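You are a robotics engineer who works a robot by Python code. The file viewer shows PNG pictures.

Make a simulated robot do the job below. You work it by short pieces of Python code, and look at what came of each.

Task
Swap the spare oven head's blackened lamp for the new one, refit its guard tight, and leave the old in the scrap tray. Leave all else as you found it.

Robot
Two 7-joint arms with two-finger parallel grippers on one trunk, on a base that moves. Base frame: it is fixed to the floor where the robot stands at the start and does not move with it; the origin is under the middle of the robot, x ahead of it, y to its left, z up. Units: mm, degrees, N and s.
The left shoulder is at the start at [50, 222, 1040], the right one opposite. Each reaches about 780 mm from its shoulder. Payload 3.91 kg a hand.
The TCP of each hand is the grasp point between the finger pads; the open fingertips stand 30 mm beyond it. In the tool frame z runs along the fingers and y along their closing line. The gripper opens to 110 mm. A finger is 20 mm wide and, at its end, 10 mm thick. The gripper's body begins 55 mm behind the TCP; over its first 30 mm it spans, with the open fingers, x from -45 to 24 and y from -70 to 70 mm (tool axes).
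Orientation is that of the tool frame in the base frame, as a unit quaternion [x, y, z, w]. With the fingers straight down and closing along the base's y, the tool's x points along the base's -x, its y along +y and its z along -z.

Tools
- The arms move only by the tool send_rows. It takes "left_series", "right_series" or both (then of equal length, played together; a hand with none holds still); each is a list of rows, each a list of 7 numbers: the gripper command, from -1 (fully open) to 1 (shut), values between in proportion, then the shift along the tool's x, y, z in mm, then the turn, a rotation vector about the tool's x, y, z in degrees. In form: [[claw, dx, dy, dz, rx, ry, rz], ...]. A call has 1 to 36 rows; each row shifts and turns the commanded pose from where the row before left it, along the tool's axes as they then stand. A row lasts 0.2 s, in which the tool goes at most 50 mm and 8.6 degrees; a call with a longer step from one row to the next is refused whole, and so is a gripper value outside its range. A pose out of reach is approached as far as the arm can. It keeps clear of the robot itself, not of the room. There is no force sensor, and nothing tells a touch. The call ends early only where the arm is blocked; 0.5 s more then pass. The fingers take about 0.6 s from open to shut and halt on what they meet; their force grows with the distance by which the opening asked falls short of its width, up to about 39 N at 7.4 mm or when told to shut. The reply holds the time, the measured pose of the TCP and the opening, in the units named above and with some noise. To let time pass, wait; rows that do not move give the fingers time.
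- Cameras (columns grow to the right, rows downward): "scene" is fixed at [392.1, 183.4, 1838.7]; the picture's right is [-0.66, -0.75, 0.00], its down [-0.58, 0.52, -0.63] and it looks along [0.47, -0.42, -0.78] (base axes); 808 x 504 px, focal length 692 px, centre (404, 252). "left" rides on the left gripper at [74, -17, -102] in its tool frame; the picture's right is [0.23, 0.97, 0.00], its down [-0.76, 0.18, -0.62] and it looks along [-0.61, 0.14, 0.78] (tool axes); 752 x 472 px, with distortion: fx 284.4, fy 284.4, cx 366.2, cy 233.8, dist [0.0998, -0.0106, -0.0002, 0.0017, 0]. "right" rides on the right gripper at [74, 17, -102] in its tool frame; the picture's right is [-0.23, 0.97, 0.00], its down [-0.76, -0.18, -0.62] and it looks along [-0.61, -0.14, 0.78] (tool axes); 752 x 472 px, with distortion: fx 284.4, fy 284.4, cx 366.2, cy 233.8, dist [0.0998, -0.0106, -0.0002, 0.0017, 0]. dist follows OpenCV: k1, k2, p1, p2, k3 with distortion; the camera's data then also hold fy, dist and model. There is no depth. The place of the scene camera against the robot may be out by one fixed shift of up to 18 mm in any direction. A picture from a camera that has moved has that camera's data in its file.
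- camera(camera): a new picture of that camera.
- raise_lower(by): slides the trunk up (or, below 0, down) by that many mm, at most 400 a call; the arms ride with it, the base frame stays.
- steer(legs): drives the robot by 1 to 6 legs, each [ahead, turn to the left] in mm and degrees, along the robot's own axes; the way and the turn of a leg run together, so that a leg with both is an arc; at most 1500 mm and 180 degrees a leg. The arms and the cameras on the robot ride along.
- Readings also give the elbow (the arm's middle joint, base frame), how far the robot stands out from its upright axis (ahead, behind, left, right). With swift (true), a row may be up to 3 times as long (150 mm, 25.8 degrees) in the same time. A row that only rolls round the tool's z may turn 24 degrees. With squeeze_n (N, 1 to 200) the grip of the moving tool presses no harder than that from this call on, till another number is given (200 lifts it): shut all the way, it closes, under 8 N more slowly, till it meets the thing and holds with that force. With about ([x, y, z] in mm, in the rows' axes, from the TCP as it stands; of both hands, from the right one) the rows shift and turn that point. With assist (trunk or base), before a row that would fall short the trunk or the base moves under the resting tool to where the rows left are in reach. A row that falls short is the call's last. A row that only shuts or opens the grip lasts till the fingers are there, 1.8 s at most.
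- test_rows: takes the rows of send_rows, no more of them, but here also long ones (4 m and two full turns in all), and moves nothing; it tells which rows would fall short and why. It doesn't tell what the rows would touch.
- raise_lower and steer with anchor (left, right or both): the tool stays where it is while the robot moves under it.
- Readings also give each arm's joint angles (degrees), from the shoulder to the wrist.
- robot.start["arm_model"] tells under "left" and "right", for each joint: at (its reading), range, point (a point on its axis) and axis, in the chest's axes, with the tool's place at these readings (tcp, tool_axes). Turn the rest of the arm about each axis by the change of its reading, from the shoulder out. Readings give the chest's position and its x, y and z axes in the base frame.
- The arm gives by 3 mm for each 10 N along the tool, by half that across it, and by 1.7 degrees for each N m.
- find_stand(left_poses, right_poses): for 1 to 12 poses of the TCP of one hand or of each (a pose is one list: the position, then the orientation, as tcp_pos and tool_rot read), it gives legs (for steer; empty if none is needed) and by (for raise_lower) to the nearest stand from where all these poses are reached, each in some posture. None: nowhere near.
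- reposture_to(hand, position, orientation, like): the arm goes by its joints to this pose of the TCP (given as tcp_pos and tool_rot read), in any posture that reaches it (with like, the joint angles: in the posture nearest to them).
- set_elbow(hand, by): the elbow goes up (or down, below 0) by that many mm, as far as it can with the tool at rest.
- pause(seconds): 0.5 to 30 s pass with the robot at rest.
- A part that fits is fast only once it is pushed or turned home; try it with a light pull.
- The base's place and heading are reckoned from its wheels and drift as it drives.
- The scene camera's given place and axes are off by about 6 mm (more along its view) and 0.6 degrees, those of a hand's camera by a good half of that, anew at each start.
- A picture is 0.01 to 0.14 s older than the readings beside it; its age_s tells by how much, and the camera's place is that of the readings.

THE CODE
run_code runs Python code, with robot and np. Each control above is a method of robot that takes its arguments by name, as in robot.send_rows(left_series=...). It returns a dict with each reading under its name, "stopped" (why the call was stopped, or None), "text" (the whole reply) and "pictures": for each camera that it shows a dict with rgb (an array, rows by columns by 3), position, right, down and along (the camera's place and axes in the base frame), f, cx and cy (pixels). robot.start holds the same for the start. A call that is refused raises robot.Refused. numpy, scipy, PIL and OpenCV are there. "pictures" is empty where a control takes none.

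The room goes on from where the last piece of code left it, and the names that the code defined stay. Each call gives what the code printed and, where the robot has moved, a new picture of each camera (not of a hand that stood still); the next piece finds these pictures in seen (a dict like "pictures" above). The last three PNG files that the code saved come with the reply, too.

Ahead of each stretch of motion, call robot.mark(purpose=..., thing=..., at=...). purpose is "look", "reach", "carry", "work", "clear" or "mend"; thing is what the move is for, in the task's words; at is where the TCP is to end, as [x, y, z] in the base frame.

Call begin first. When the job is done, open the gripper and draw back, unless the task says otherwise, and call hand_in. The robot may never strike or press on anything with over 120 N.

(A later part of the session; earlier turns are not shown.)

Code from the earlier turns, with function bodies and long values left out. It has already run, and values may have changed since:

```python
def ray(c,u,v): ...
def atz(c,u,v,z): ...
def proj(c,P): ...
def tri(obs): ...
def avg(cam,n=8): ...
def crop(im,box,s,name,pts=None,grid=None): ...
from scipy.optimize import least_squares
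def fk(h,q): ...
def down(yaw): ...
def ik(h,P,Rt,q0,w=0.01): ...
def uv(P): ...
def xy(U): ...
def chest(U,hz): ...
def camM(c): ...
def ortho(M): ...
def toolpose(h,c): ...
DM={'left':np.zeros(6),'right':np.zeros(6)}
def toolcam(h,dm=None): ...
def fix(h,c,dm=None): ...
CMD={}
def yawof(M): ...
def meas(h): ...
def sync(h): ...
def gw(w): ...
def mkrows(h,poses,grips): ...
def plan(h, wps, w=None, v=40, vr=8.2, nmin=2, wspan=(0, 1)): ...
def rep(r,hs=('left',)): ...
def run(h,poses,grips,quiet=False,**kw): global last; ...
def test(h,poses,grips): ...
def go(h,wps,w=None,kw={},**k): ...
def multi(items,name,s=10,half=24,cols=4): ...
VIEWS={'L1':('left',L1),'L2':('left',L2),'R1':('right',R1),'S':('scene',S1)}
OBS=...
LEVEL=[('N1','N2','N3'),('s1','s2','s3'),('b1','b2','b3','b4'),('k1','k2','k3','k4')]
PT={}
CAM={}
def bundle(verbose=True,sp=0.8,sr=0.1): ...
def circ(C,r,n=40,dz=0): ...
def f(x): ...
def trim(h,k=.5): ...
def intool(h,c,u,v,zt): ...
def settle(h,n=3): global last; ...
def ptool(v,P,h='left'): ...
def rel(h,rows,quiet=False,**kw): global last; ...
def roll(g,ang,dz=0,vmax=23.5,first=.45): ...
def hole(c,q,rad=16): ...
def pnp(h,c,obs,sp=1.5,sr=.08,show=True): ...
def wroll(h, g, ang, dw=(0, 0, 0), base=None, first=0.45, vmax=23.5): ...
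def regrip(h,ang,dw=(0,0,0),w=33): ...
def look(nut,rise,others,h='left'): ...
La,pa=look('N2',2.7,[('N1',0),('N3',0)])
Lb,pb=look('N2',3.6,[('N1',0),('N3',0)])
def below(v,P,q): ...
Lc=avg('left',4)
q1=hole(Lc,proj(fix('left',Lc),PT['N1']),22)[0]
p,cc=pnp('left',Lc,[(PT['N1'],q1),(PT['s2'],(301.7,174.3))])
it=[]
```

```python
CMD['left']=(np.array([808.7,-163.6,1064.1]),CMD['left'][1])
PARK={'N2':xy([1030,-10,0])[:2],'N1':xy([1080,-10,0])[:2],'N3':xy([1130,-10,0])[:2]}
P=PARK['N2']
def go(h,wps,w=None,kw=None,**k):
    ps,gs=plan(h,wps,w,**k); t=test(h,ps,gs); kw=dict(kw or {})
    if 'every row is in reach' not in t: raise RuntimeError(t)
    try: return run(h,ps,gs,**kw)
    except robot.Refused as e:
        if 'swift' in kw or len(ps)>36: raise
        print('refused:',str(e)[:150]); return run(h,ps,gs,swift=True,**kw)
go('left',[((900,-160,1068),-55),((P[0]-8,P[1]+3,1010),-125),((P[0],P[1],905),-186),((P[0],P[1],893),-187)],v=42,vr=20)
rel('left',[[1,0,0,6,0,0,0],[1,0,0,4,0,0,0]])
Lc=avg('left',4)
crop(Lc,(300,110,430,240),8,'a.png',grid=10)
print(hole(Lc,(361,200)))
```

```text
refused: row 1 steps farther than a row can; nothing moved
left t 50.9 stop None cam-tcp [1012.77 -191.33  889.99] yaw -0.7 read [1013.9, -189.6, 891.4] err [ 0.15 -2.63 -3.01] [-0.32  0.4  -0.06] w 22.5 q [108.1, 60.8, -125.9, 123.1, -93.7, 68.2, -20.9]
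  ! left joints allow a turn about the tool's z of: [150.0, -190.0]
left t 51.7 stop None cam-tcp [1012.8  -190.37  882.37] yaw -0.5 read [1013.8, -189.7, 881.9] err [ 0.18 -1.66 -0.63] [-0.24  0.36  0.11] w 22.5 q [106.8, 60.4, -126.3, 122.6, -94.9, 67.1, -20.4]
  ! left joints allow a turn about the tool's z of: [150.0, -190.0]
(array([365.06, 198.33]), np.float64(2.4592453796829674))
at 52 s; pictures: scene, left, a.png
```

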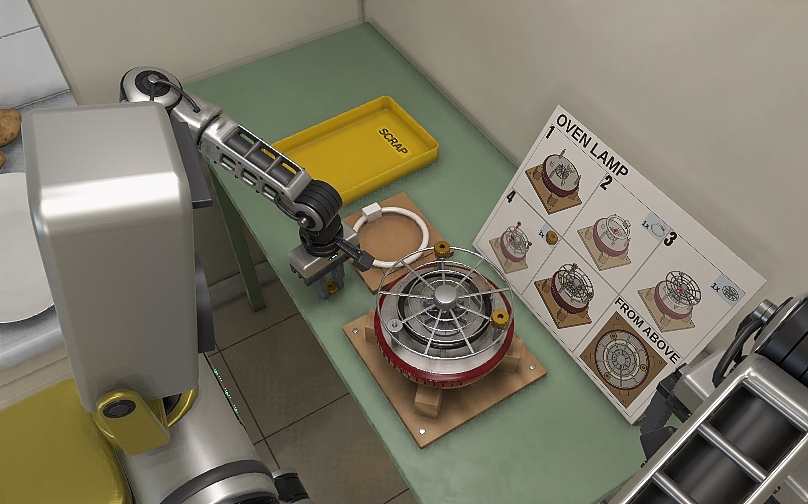

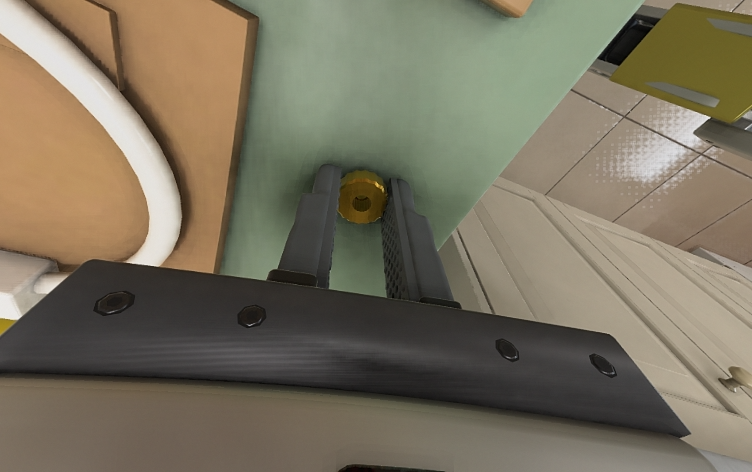

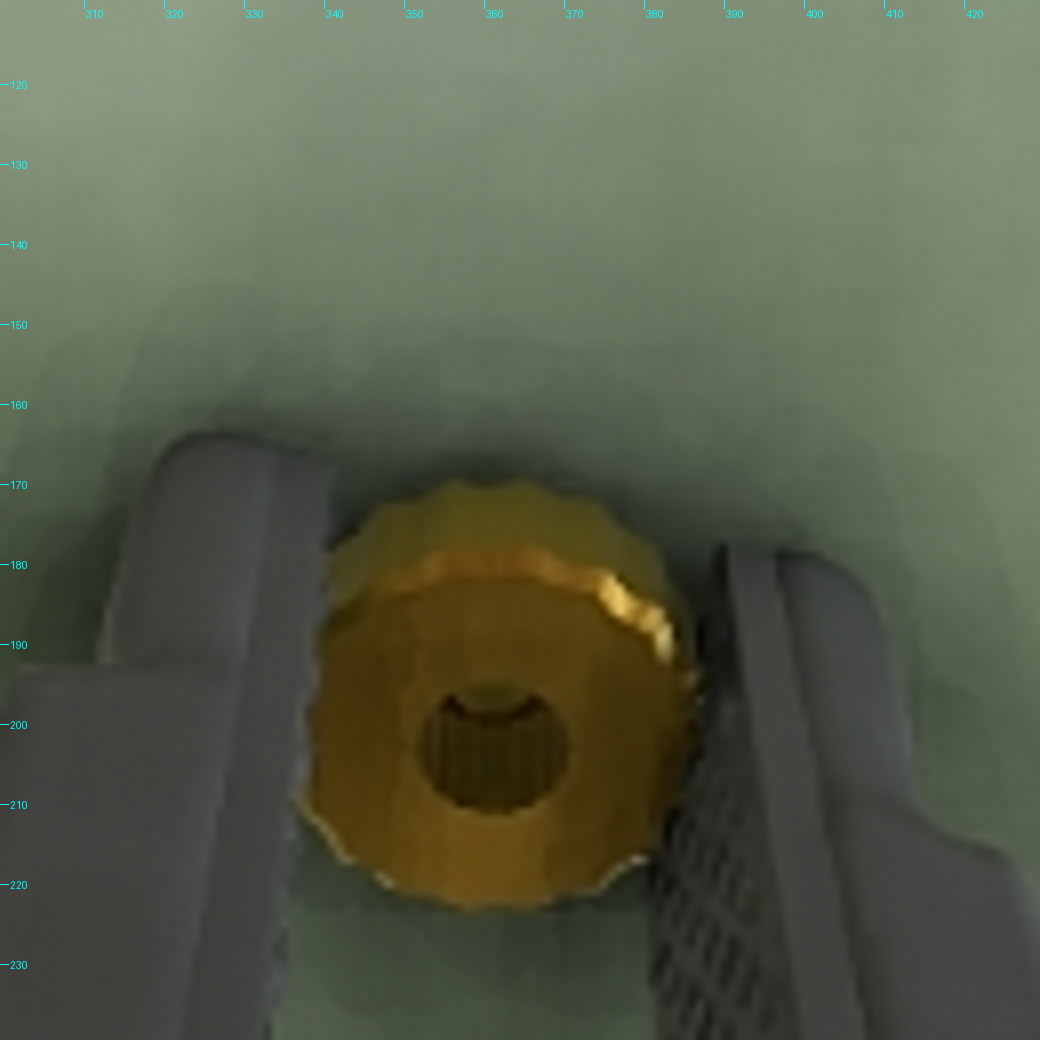

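```python
L4=avg('left')
multi([(L4,(255,24)),(L4,(122,88)),(L4,(515,24))],'a.png',s=10)
crop(L4,(0,200,200,340),7,'b.png',grid=10)
c=fix('left',L4); print(proj(c,PT['b1']),proj(c,PT['p1']),proj(c,PT['b1']-[0,0,12]),proj(c,PT['k1']),proj(c,PT['k4']))
```

```text
[242.28   8.9 ] [106.32   2.96] [253.7    7.61] [ -1.38 294.59] [  8.71 320.15]
at 52 s; pictures: a.png, b.png
```

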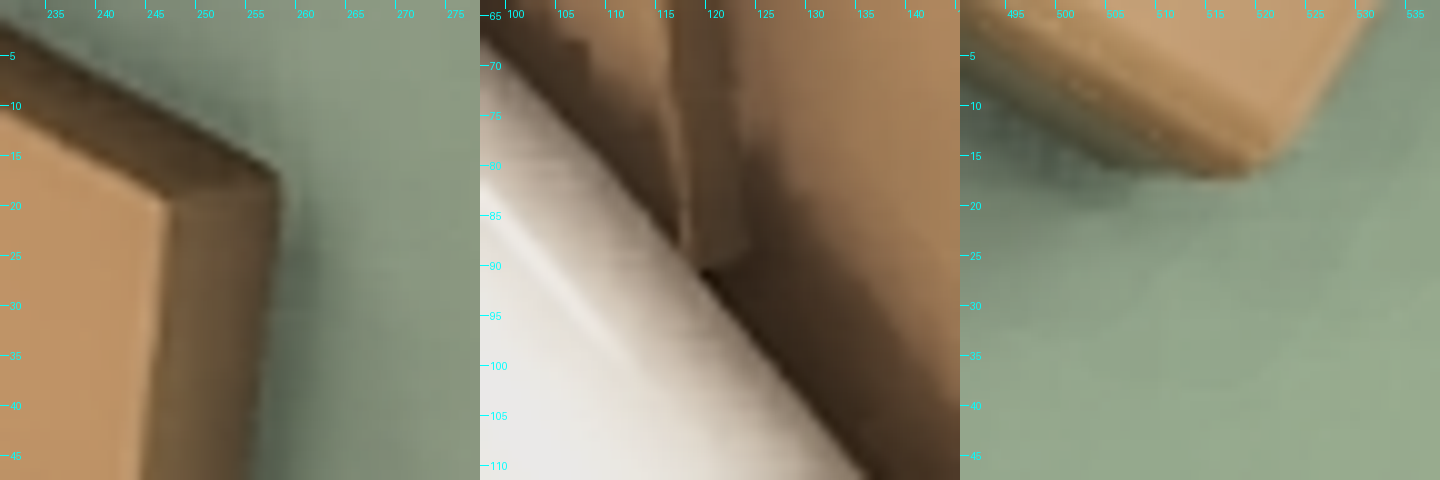

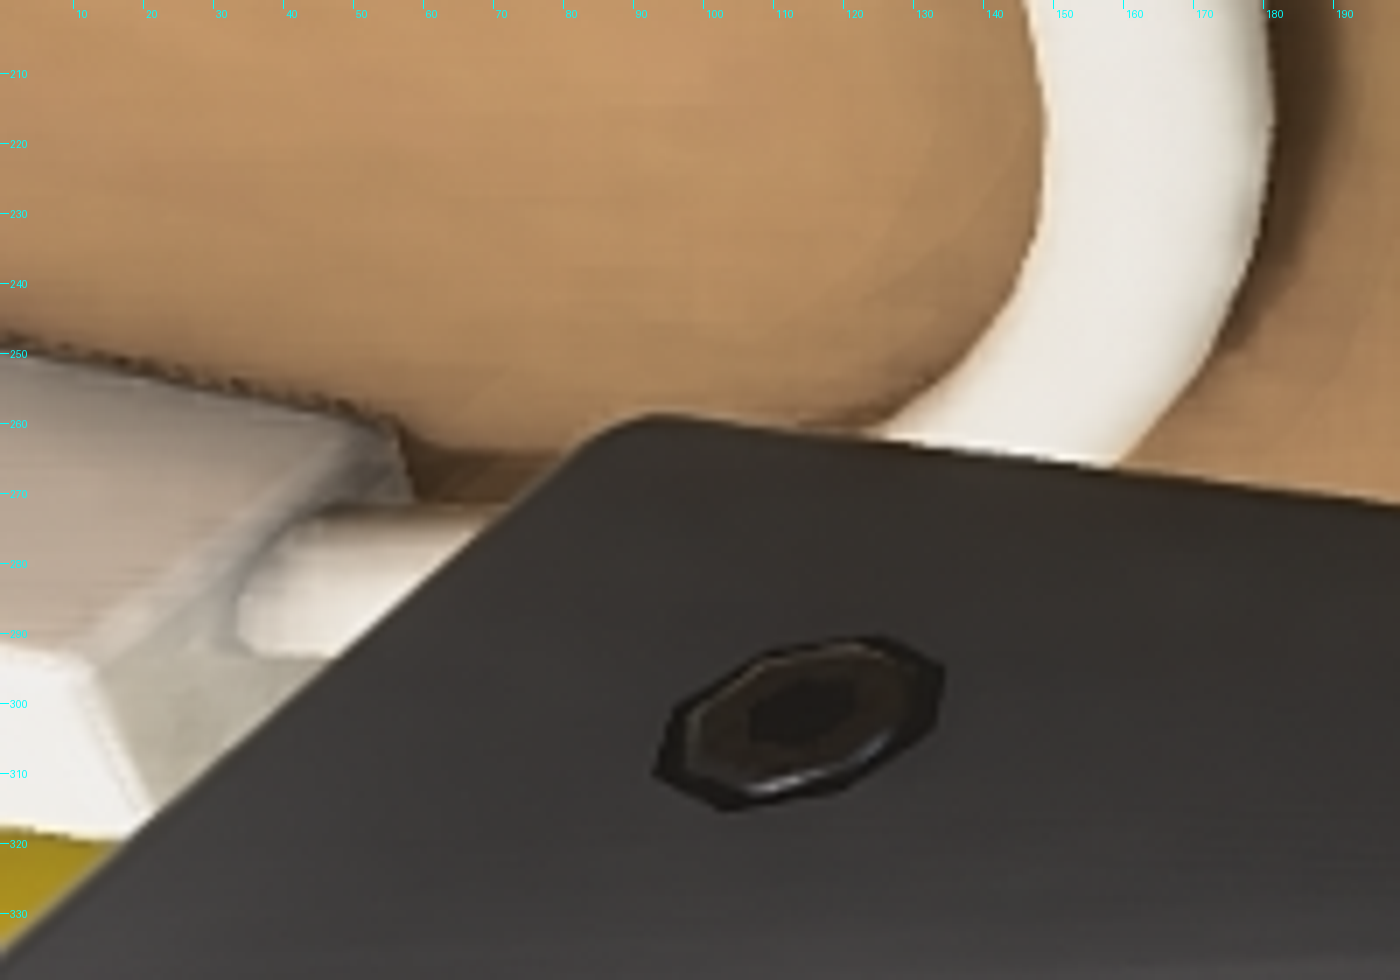

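```python
VIEWS['L4']=('left',L4)
OBS['L4']=dict(b1=(247.2,20.0),k1=(11.5,294.5),b1b=(258.4,17.5))
OBS['L2']['b1b']=(524.5,37.8); OBS['L2']['b2b']=(541.3,171); OBS['L3']['b2b']=(629.2,148.5)
LEVEL.append(('b1b','b2b'))
bundle()
```

```text
fingers left [-0.22 -0.21  0.81  0.08  0.45 -0.99 -0.48  0.59  1.38 -0.02 -1.75  2.14
  1.27 -0.46 -0.69 -1.24 -1.9   2.15]
fingers right [-0.3  -1.1   0.61  1.   -0.05 -0.68 -0.09  1.15]
L1 d [ 0.53 -0.46  0.35 -0.07 -0.05 -0.09] rms 0.33 worst k1 1.0
L2 d [ 0.85  0.98 -0.01 -0.   -0.03  0.09] rms 0.22 worst b2b 0.7
R1 d [-0.1   0.14 -0.24  0.02  0.02  0.01] rms 0.08 worst s1 0.1
S d [ 0.91  3.43  1.62  0.45 -0.18 -0.63] rms 0.19 worst k1 0.4
L3 d [-0.25 -0.19 -0.38  0.06 -0.04  0.13] rms 0.18 worst b2b 0.4
L4 d [-1.09 -0.36  0.27 -0.02  0.01 -0.06] rms 0.06 worst b1b 0.1
{'left': array([-3.26,  2.03,  8.19, -0.53, -0.32,  0.  ]), 'right': array([-1.15, -0.43,  1.79,  0.19,  0.06, -0.07])} [0.38 0.45 0.46 0.13 0.13 0.17]
K [ 792.73 -248.16 1014.11] [0.8  1.03 2.07]
N1 [ 858.8 -305.4 1016.3] [0.69 0.96 1.02]
N2 [ 809.19 -163.14 1016.3 ] [0.58 0.55 1.05]
N3 [ 710.66 -276.94 1016.38] [0.83 0.97 1.03]
b1 [ 956.33 -239.6   859.64] [0.82 0.8  1.76]
b1b [ 956.07 -239.09  848.6 ] [0.9  1.07 2.99]
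b2 [ 924.69 -406.07  859.56] [1.09 1.49 1.75]
b2b [ 924.09 -404.77  848.66] [1.19 2.82 3.01]
b3 [1096.69 -440.27  859.57] [1.7  1.67 1.76]
b4 [1126.97 -272.78  859.58] [1.55 1.22 1.77]
k1 [1078.86 -331.77  885.77] [1.55 1.31 1.39]
k2 [1074.65 -362.77  885.73] [1.59 1.36 1.42]
k3 [1092.68 -367.72  885.74] [1.71 1.39 1.43]
k4 [1097.74 -336.16  885.77] [1.67 1.32 1.43]
p1 [ 965.77 -278.35  858.5 ] [1.49 1.85 4.05]
p2 [ 945.9  -374.54  863.18] [1.17 2.02 2.53]
s1 [ 670.25 -331.45  860.59] [1.14 1.65 1.84]
s2 [ 709.62 -125.9   860.61] [0.98 0.89 1.8 ]
s3 [ 914.64 -165.82  860.6 ] [1.01 0.8  1.84]
at 52 s; pictures: none, as the robot has not moved
```

```python
rel('left',[[1,0,0,1.5,0,0,0],[gw(36),0,0,0,0,0,0]])
Ld=avg('left',4); ND={'N2':meas('left')[0]}
crop(Ld,(300,130,430,240),6,'b.png',grid=10)
def go(h,wps,w=None,kw=None,**k):
    ps,gs=plan(h,wps,w,**k); t=test(h,ps,gs); kw=dict(kw or {})
    if 'every row is in reach' not in t: raise RuntimeError(t)
    if k.get('vr',8)>8.5: kw['swift']=True
    return run(h,ps,gs,**kw)
trim('left')
N=PT['N1']
robot.mark(purpose="reach",thing="guard's far thumb nut",at=[N[0],N[1],1036])
p=CMD['left'][0]
go('left',[((p[0],p[1],915),0),((p[0]-8,p[1]-10,1020),-45),((930,-255,1078),-100),((N[0],N[1],1068),-140)],w=38,v=40,vr=16)
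L5=avg('left')
c=fix('left',L5)
crop(L5,(290,110,450,250),7,'a.png',grid=10,pts=proj(c,np.r_[circ(N,12),circ(N,4.5,12)]))
```

```text
left t 52.5 stop None cam-tcp [1013.16 -190.6   879.42] yaw -0.6 read [1013.4, -190.4, 880.2] err [ 0.55 -1.9  -2.08] [-0.12  0.34 -0.  ] w 36.5 q [106.0, 60.7, -125.2, 122.6, -94.9, 67.9, -20.5]
  ! left joints allow a turn about the tool's z of: [150.0, -190.0]
left t 55.5 stop None cam-tcp [ 858.12 -303.46 1068.78] yaw -140.7 read [858.4, -304.6, 1070.0] err [-0.68  1.95  0.78] [ 0.16 -0.45 -0.08] w 37.1 q [109.5, 26.5, -98.4, 81.3, -73.0, 93.4, -167.1]
  ! left joints allow a turn about the tool's z of: [0.0, -360.0]
at 56 s; pictures: scene, left, b.png, a.png
```

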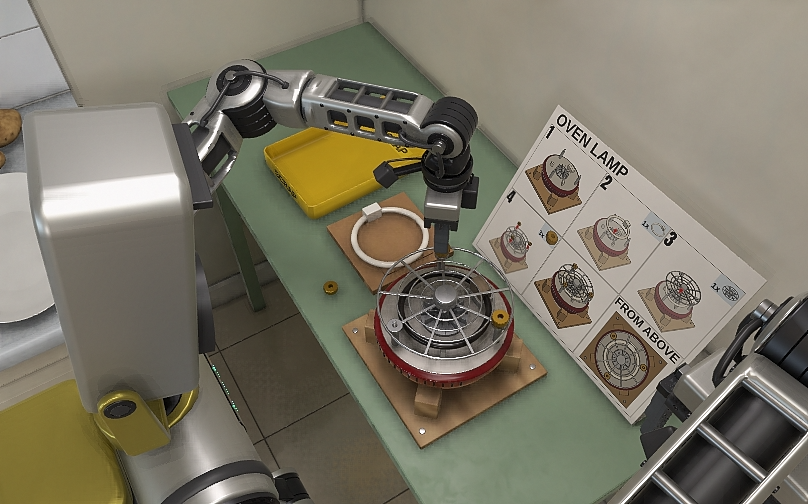

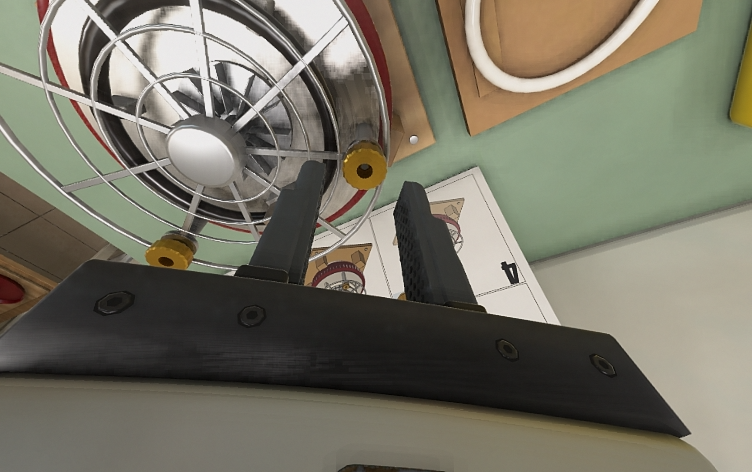

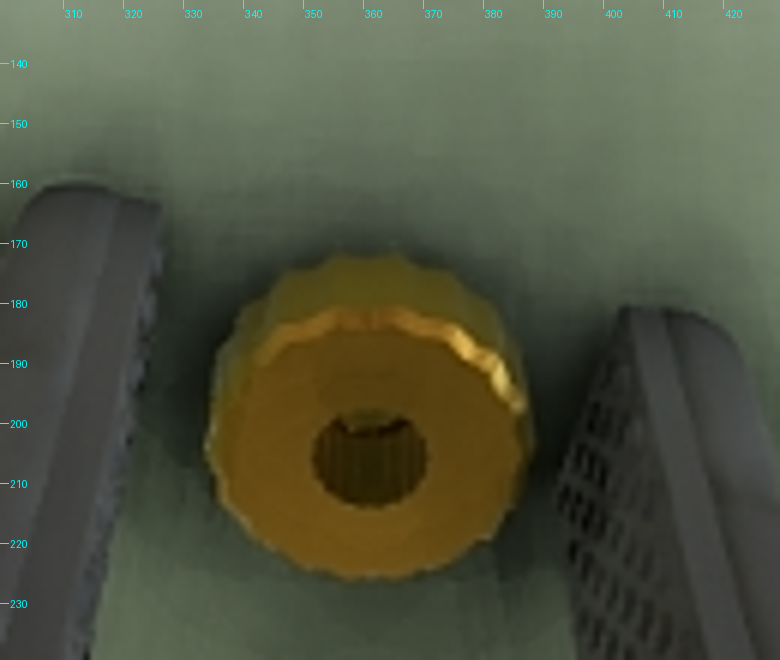

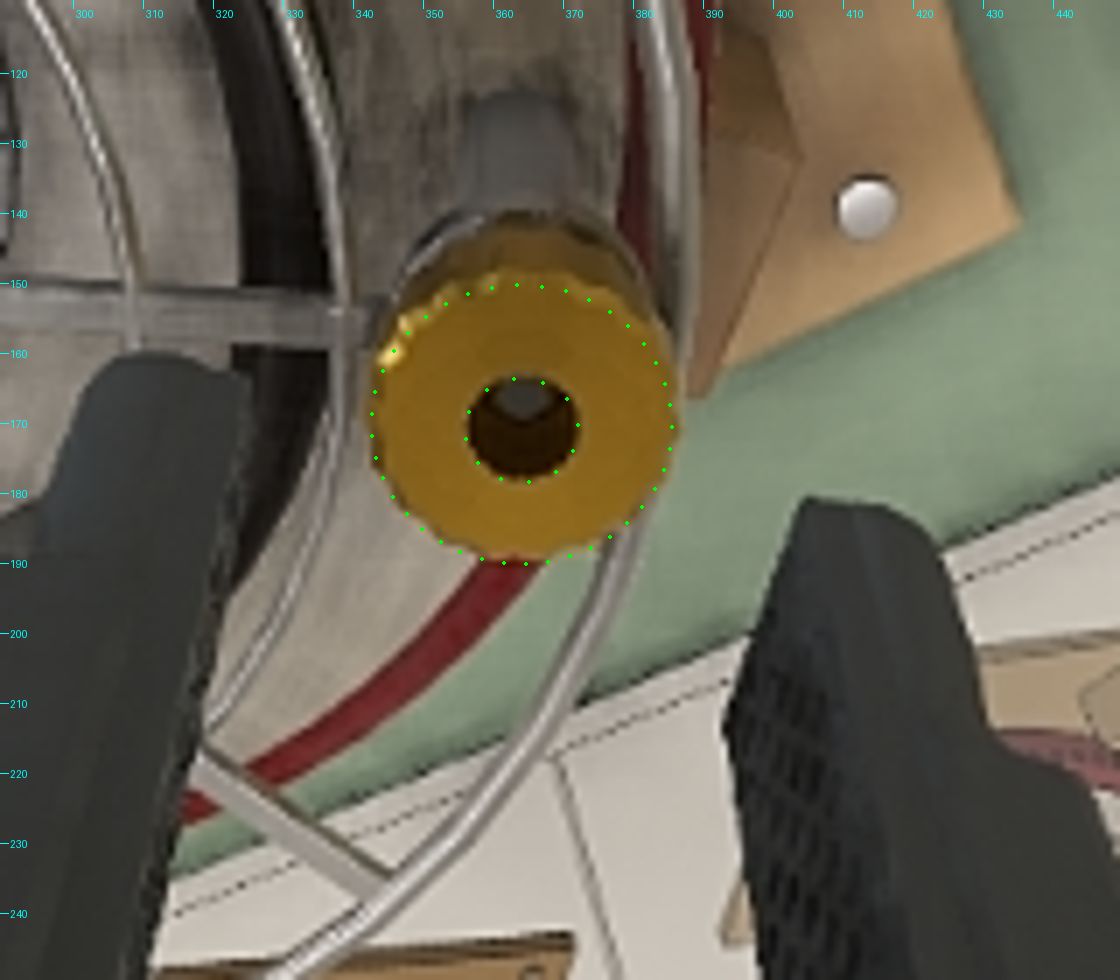

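```python
q1=hole(L5,proj(c,PT['N1']))[0]; q3=hole(L5,proj(c,PT['N3']),14)[0]; print(q1,q3,proj(c,PT['N3']))
VIEWS['L5']=('left',L5); OBS['L5']=dict(N1=tuple(q1),N3=tuple(q3),s4=(413.2,139))
bundle(False); print(PT['N1'],PT['N2'],PT['N3'],DM['left'])
nt=ptool('L5',PT['N1']); print('nut in tool',nt)
d=nt-[0,0,19.5]
rel('left',[[gw(36),d[0]*.5,d[1]*.5,d[2]*.4,0,0,0],[gw(34),d[0]*.5,d[1]*.5,d[2]*.4,0,0,0],[gw(33),0,0,d[2]*.2,0,0,0]])
La,pa=look('N1',0,[('N3',0)])
print(pa-PT['N1'])
```

```text
[364.16 170.35] [165.61 261.09] [165.77 261.44]
[ 858.93 -305.27 1016.33] [ 809.27 -163.09 1016.32] [ 710.78 -276.91 1016.42] [-3.28  2.    8.22 -0.54 -0.31 -0.01]
nut in tool [-0.65  1.75 52.48]
left t 56.6 stop None cam-tcp [ 857.65 -308.05 1034.67] yaw -140.7 read [859.8, -306.0, 1035.8] err [-1.76 -0.89 -0.35] [-0.02 -0.31 -0.1 ] w 33.7 q [107.1, 27.1, -101.0, 83.0, -74.8, 89.1, -166.8]
  ! left joints allow a turn about the tool's z of: [0.0, -350.0]
hole [360.07 200.62] n 1 pnp tcp [ 858.23 -306.69 1033.77] d [ 0.58  1.36 -0.9   0.   -0.    0.  ] res [-0.01 -0.04]
[-0.7  -1.43 17.44]
at 57 s; pictures: scene, left
```

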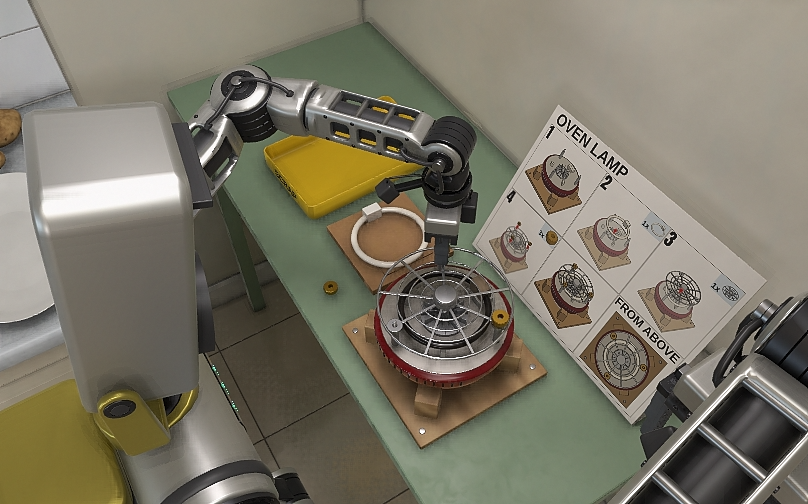

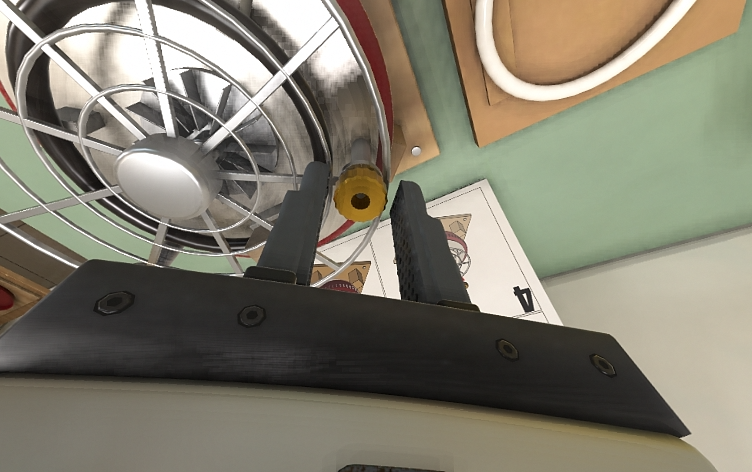

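```python
def hq(h='left'):
    c=avg(h,3)
    try: q=hole(c,(361,200))[0]
    except Exception: q=np.array([np.nan,np.nan])
    p=toolpose(h,c)[0]; m=(p+np.array(last[h+'_tcp_pos']))/2
    return c,q,m
def unscrew(k,first,n=3,ang=350):
    global pics
    pics=[]
    for i in range(n):
        if i==0: rel('left',first,quiet=True)
        else: rel('left',regrip('left',ang),quiet=True)
        c,q,m=hq(); print(i,'grip',q,m-PT[k],last['left_width'],'j7',last['left_joint angles'][6]); pics.append((c,(362,198)))
        assert abs(q[1]-200.5)<5 and last['left_width']>21
        rel('left',roll(1,-ang,-0.9,first=.3 if i==0 else .45),quiet=True)
        c,q,m=hq(); print(i,'end ',q,m-PT[k],last['left_width'],'j7',last['left_joint angles'][6]); pics.append((c,(362,198)))
        assert abs(q[1]-200.5)<6
    multi(pics,'a.png',half=45,s=5,cols=3)
robot.mark(purpose="work",thing="guard's far thumb nut (unscrew)",at=[859,-305,1039])
unscrew('N1',[[gw(30),.4,-.45,-.4,0,0,0],[1,0,0,0,0,0,0]],ang=345)
```

```text
0 grip [361.82 200.82] [-0.7  -1.24 19.01] 23.7 j7 -166.7
0 end  [361.81 200.79] [-0.81  0.29 19.88] 23.6 j7 168.3
1 grip [361.64 200.58] [ 0.84 -0.08 21.93] 22.2 j7 -165.6
1 end  [361.5  200.66] [-0.09 -0.21 22.11] 22.2 j7 169.3
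2 grip [361.42 201.04] [ 0.12 -0.03 22.03] 23.4 j7 -166.1
2 end  [361.4  200.93] [ 0.68  0.06 21.9 ] 23.6 j7 169.5
at 78 s; pictures: scene, left, a.png
```

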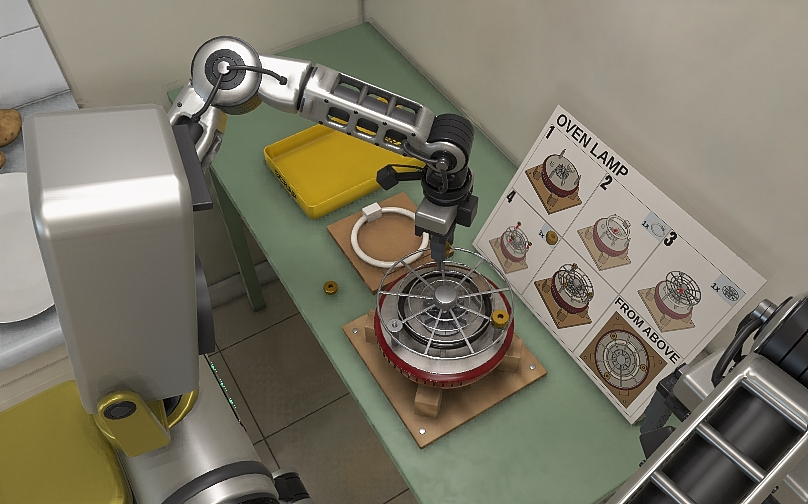

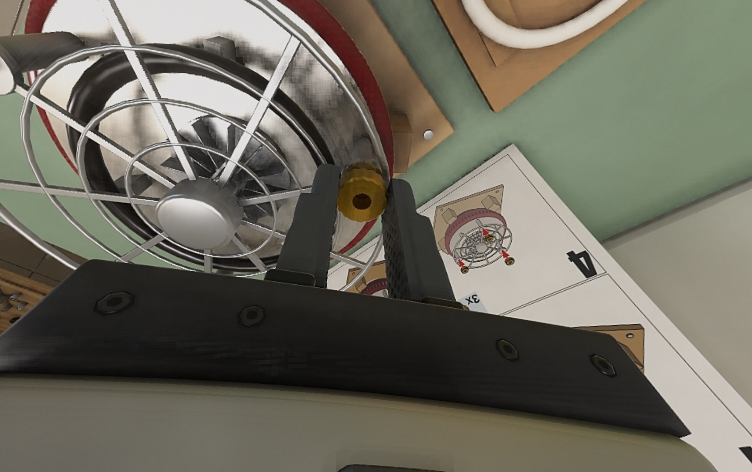

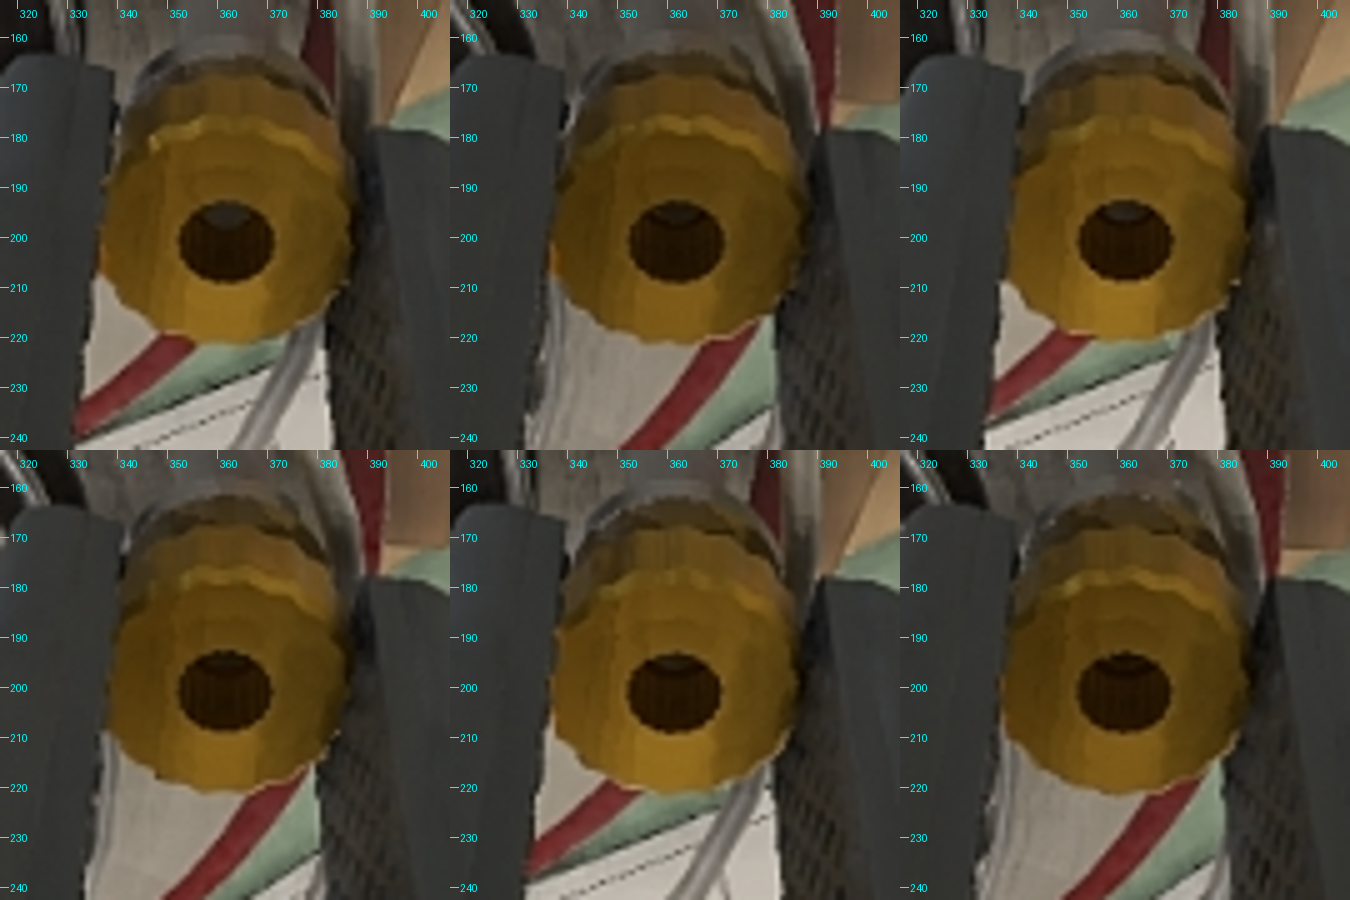

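```python
rel('left',regrip('left',345),quiet=True)
c,q,m=hq(); print('grip',q,m-PT['N1'],last['left_width']); pics=[(c,(362,190))]; z0=m[2]
tot=0
for a,dz in((-115,-4.3),(-115,-.3),(-115,-.3)):
    rel('left',roll(1,a,dz,first=.7),quiet=True); tot+=a
    c,q,m=hq(); print(tot,q,m-PT['N1'],last['left_width']); pics.append((c,(362,190)))
    if m[2]-PT['N1'][2]>25.6: break
multi(pics,'a.png',half=45,s=6,cols=2)
```

```text
grip [361.6  199.63] [ 0.62 -0.71 23.32] 23.9
-115 [363.82 201.48] [-0.22  0.06 27.01] 23.9
at 84 s; pictures: scene, left, a.png
```

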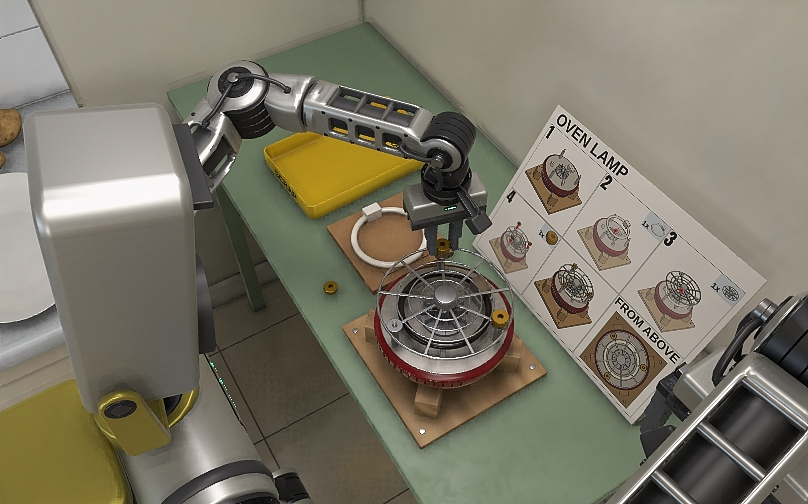

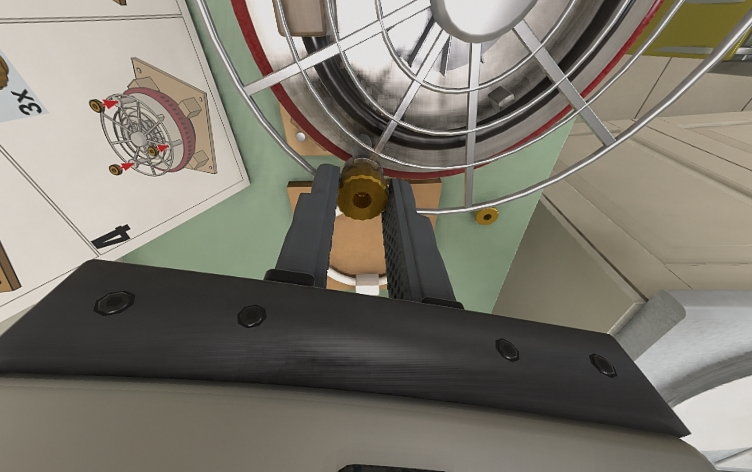

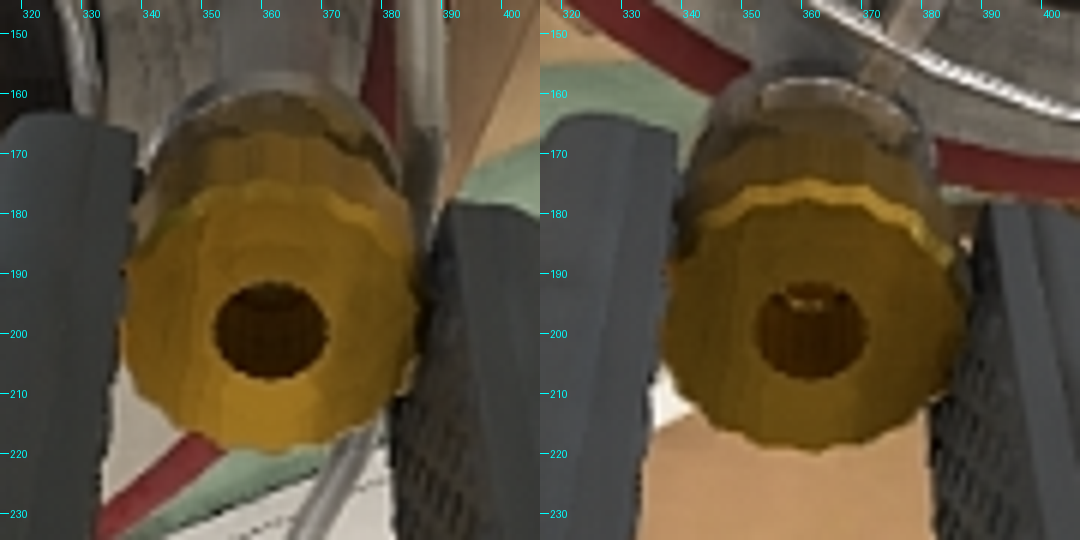

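```python
P=PARK['N1']
robot.mark(purpose="carry",thing="far thumb nut to the table",at=[round(P[0]),round(P[1]),882])
rel('left',[[1,0,0,-5,0,0,0]],quiet=True)
c,q,m=hq(); print(q,m-PT['N1'])
assert m[2]-PT['N1'][2]>30
CMD['left']=(m,CMD['left'][1]); p=m
def setdown(k,P,zc=882.3):
    m=(meas('left')[0]+np.array(last['left_tcp_pos']))/2
    dz=m[2]-zc+.7
    rel('left',[[1,0,0,dz*.6,0,0,0],[1,0,0,dz*.4,0,0,0],[1,0,0,0,0,0,0]],quiet=True)
    c0,q0,m0=hq()
    rel('left',[[gw(36),0,0,0,0,0,0]],quiet=True)
    c1,q1,m1=hq(); print('down',m0,m1); ND[k]=m0
    multi([(c0,(362,195)),(c1,(362,195))],'b.png',half=45,s=6,cols=2)
go('left',[((p[0],p[1],1066),0),((950,-255,1062),-12),((P[0]-12,P[1]-5,990),-25),((P[0],P[1],912),-32),((P[0],P[1],894),-32)],v=38)
setdown('N1',P)
```

```text
[364.91 201.39] [-1.16 -0.86 32.77]
left t 87.5 stop None cam-tcp [1060.54 -197.35  893.8 ] yaw -57.5 read [1063.0, -197.3, 893.6] err [-1.31  0.04 -0.2 ] [0.18 0.04 0.11] w 23.9 q [98.0, 72.2, -112.6, 121.4, -95.8, 76.0, -88.5]
  ! left joints allow a turn about the tool's z of: [80.0, -260.0]
down [1061.51 -196.89  883.63] [1061.92 -196.7   882.49]
at 89 s; pictures: scene, left, b.png
```

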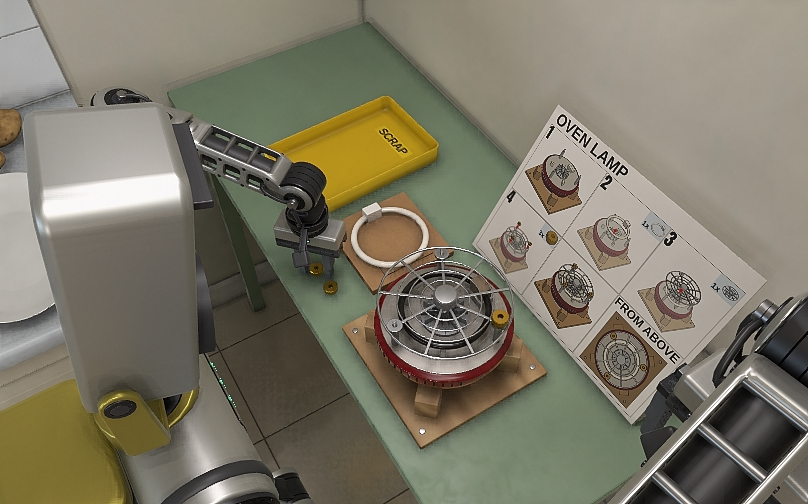

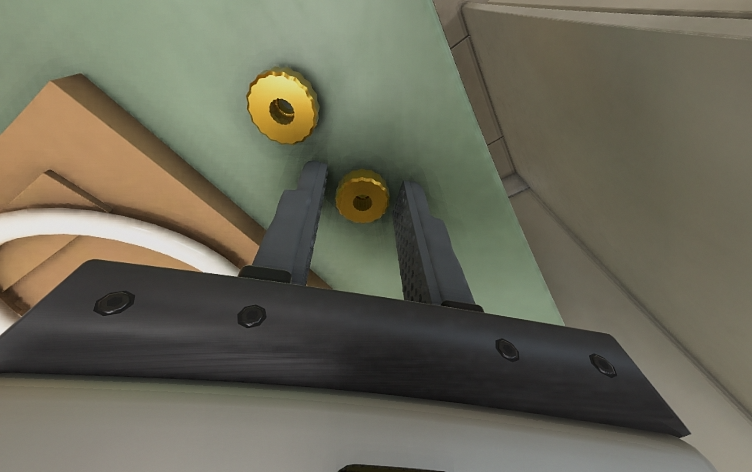

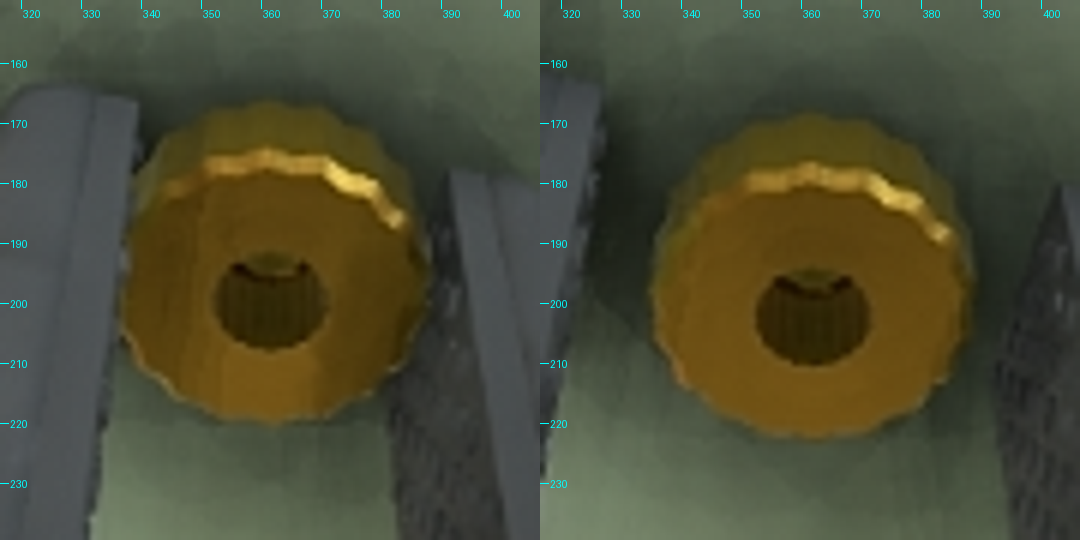

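```python
Lpark=avg('left',4)
trim('left'); N=PT['N3']; p=CMD['left'][0]
robot.mark(purpose="reach",thing="guard's third thumb nut",at=[N[0],N[1],1036])
go('left',[((p[0],p[1],918),0),((p[0]-25,p[1]-10,1025),-22),((900,-240,1085),-48),((760,-270,1082),-78),((N[0],N[1],1068),-86)],w=36,v=45,vr=8.2)
L6=avg('left')
c=fix('left',L6)
crop(L6,(290,110,450,250),7,'a.png',grid=10,pts=proj(c,np.r_[circ(N,12),circ(N,4.5,12)]))
```

```text
left t 92.1 stop None cam-tcp [ 712.67 -274.68 1065.42] yaw -143.5 read [712.4, -277.3, 1065.9] err [ 1.89  2.23 -2.58] [ 0.04 -0.16  0.05] w 35.4 q [106.2, 1.7, -94.0, 63.2, -74.0, 94.2, -162.5]
  ! left joints allow a turn about the tool's z of: [10.0, -350.0]
at 92 s; pictures: scene, left, a.png
```

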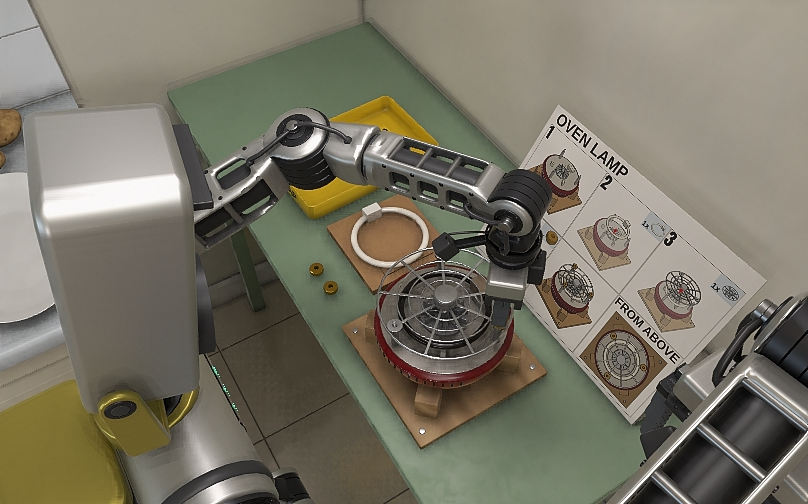

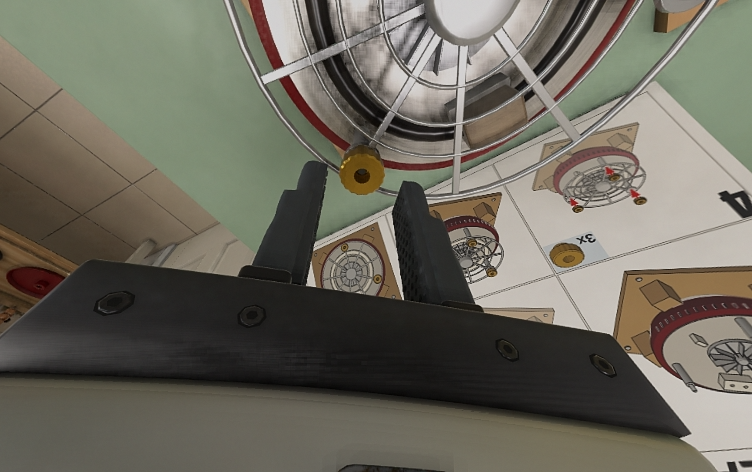

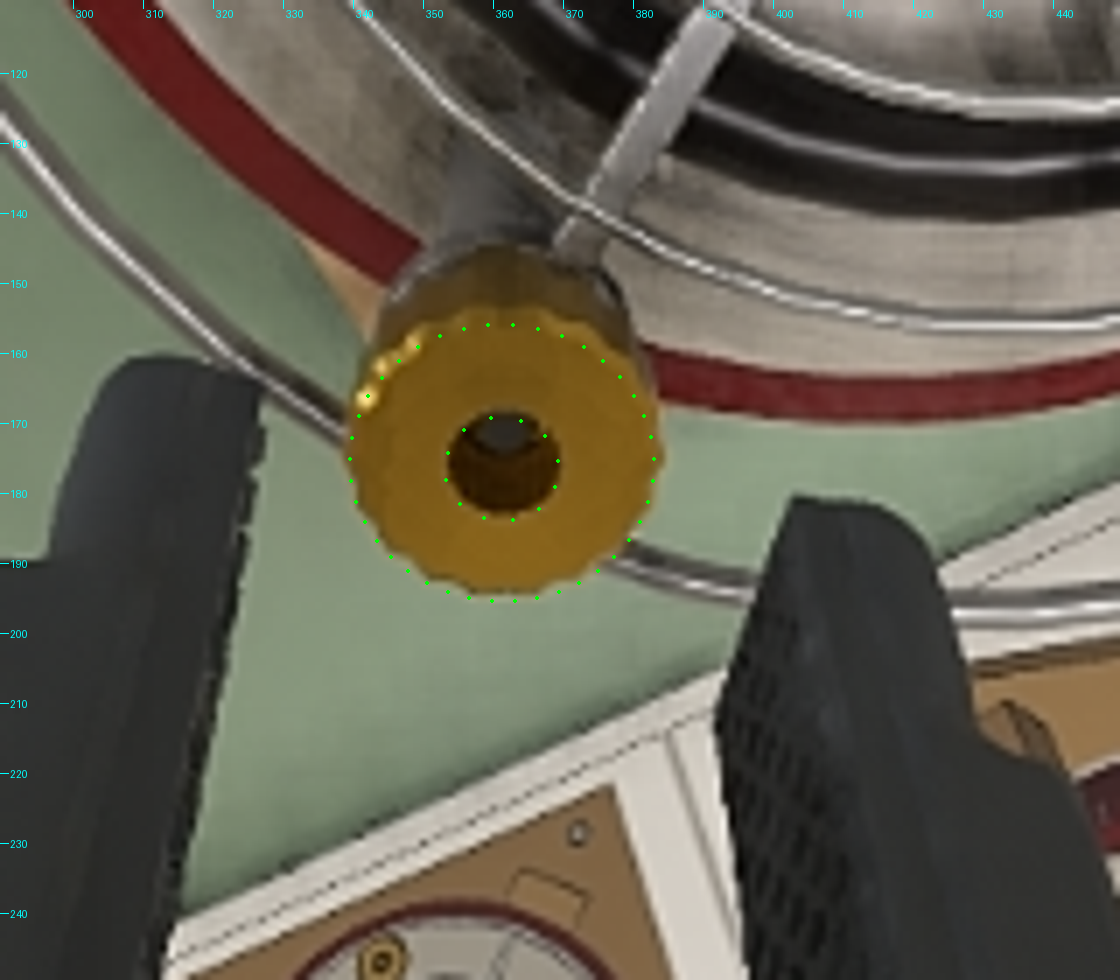

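```python
q3=hole(L6,proj(c,PT['N3']),14)[0]
zt=(1065.4+1065.9)/2+.2-PT['N3'][2]
d=intool('left',None,*q3,zt)-[0,0,19.8]; print(d)
rel('left',[[gw(35),d[0]*.5,d[1]*.5,d[2]*.4,0,0,0],[gw(34),d[0]*.5,d[1]*.5,d[2]*.4,0,0,3],[gw(33),0,0,d[2]*.2,0,0,2]])
c1,q,m=hq(); print(q,m-PT['N3'])
e=intool('left',None,*q,np.clip(.5*(19.8+m[2]-PT['N3'][2]),18.5,21.5)); print(e)
assert np.abs(e[:2]).max()<3
crop(L6,(560,250,752,440),6,'c.png')
robot.mark(purpose="work",thing="guard's third thumb nut (unscrew)",at=[711,-277,1039])
unscrew('N3',[[gw(30),e[0],e[1],0,0,0,0],[1,0,0,0,0,0,0]],ang=343)
```

```text
[-2.4   0.57 29.63]
left t 93.2 stop None cam-tcp [ 709.52 -277.19 1036.29] yaw -148.7 read [710.9, -276.6, 1036.0] err [ 0.33  1.6  -2.08] [ 0.1  -0.23 -0.11] w 32.5 q [103.2, 1.9, -95.1, 64.4, -76.1, 91.7, -166.9]
  ! left joints allow a turn about the tool's z of: [0.0, -360.0]
[363.17 200.89] [-0.57  0.01 19.72]
[ 0.09  1.04 19.76]
0 grip [360.44 199.78] [ 0.2  -0.47 19.92] 23.8 j7 -167.1
0 end  [361.24 199.85] [-0.47 -1.26 20.59] 23.8 j7 162.5
1 grip [361.55 196.99] [-0.56 -1.77 23.01] 22.9 j7 -167.2
1 end  [361.47 197.54] [-1.11 -0.38 23.9 ] 22.3 j7 163.3
2 grip [361.6  196.41] [-0.19 -0.93 23.96] 23.7 j7 -167.7
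2 end  [361.57 196.48] [-0.54  0.14 25.28] 23.7 j7 162.9
at 114 s; pictures: scene, left, c.png, a.png
```

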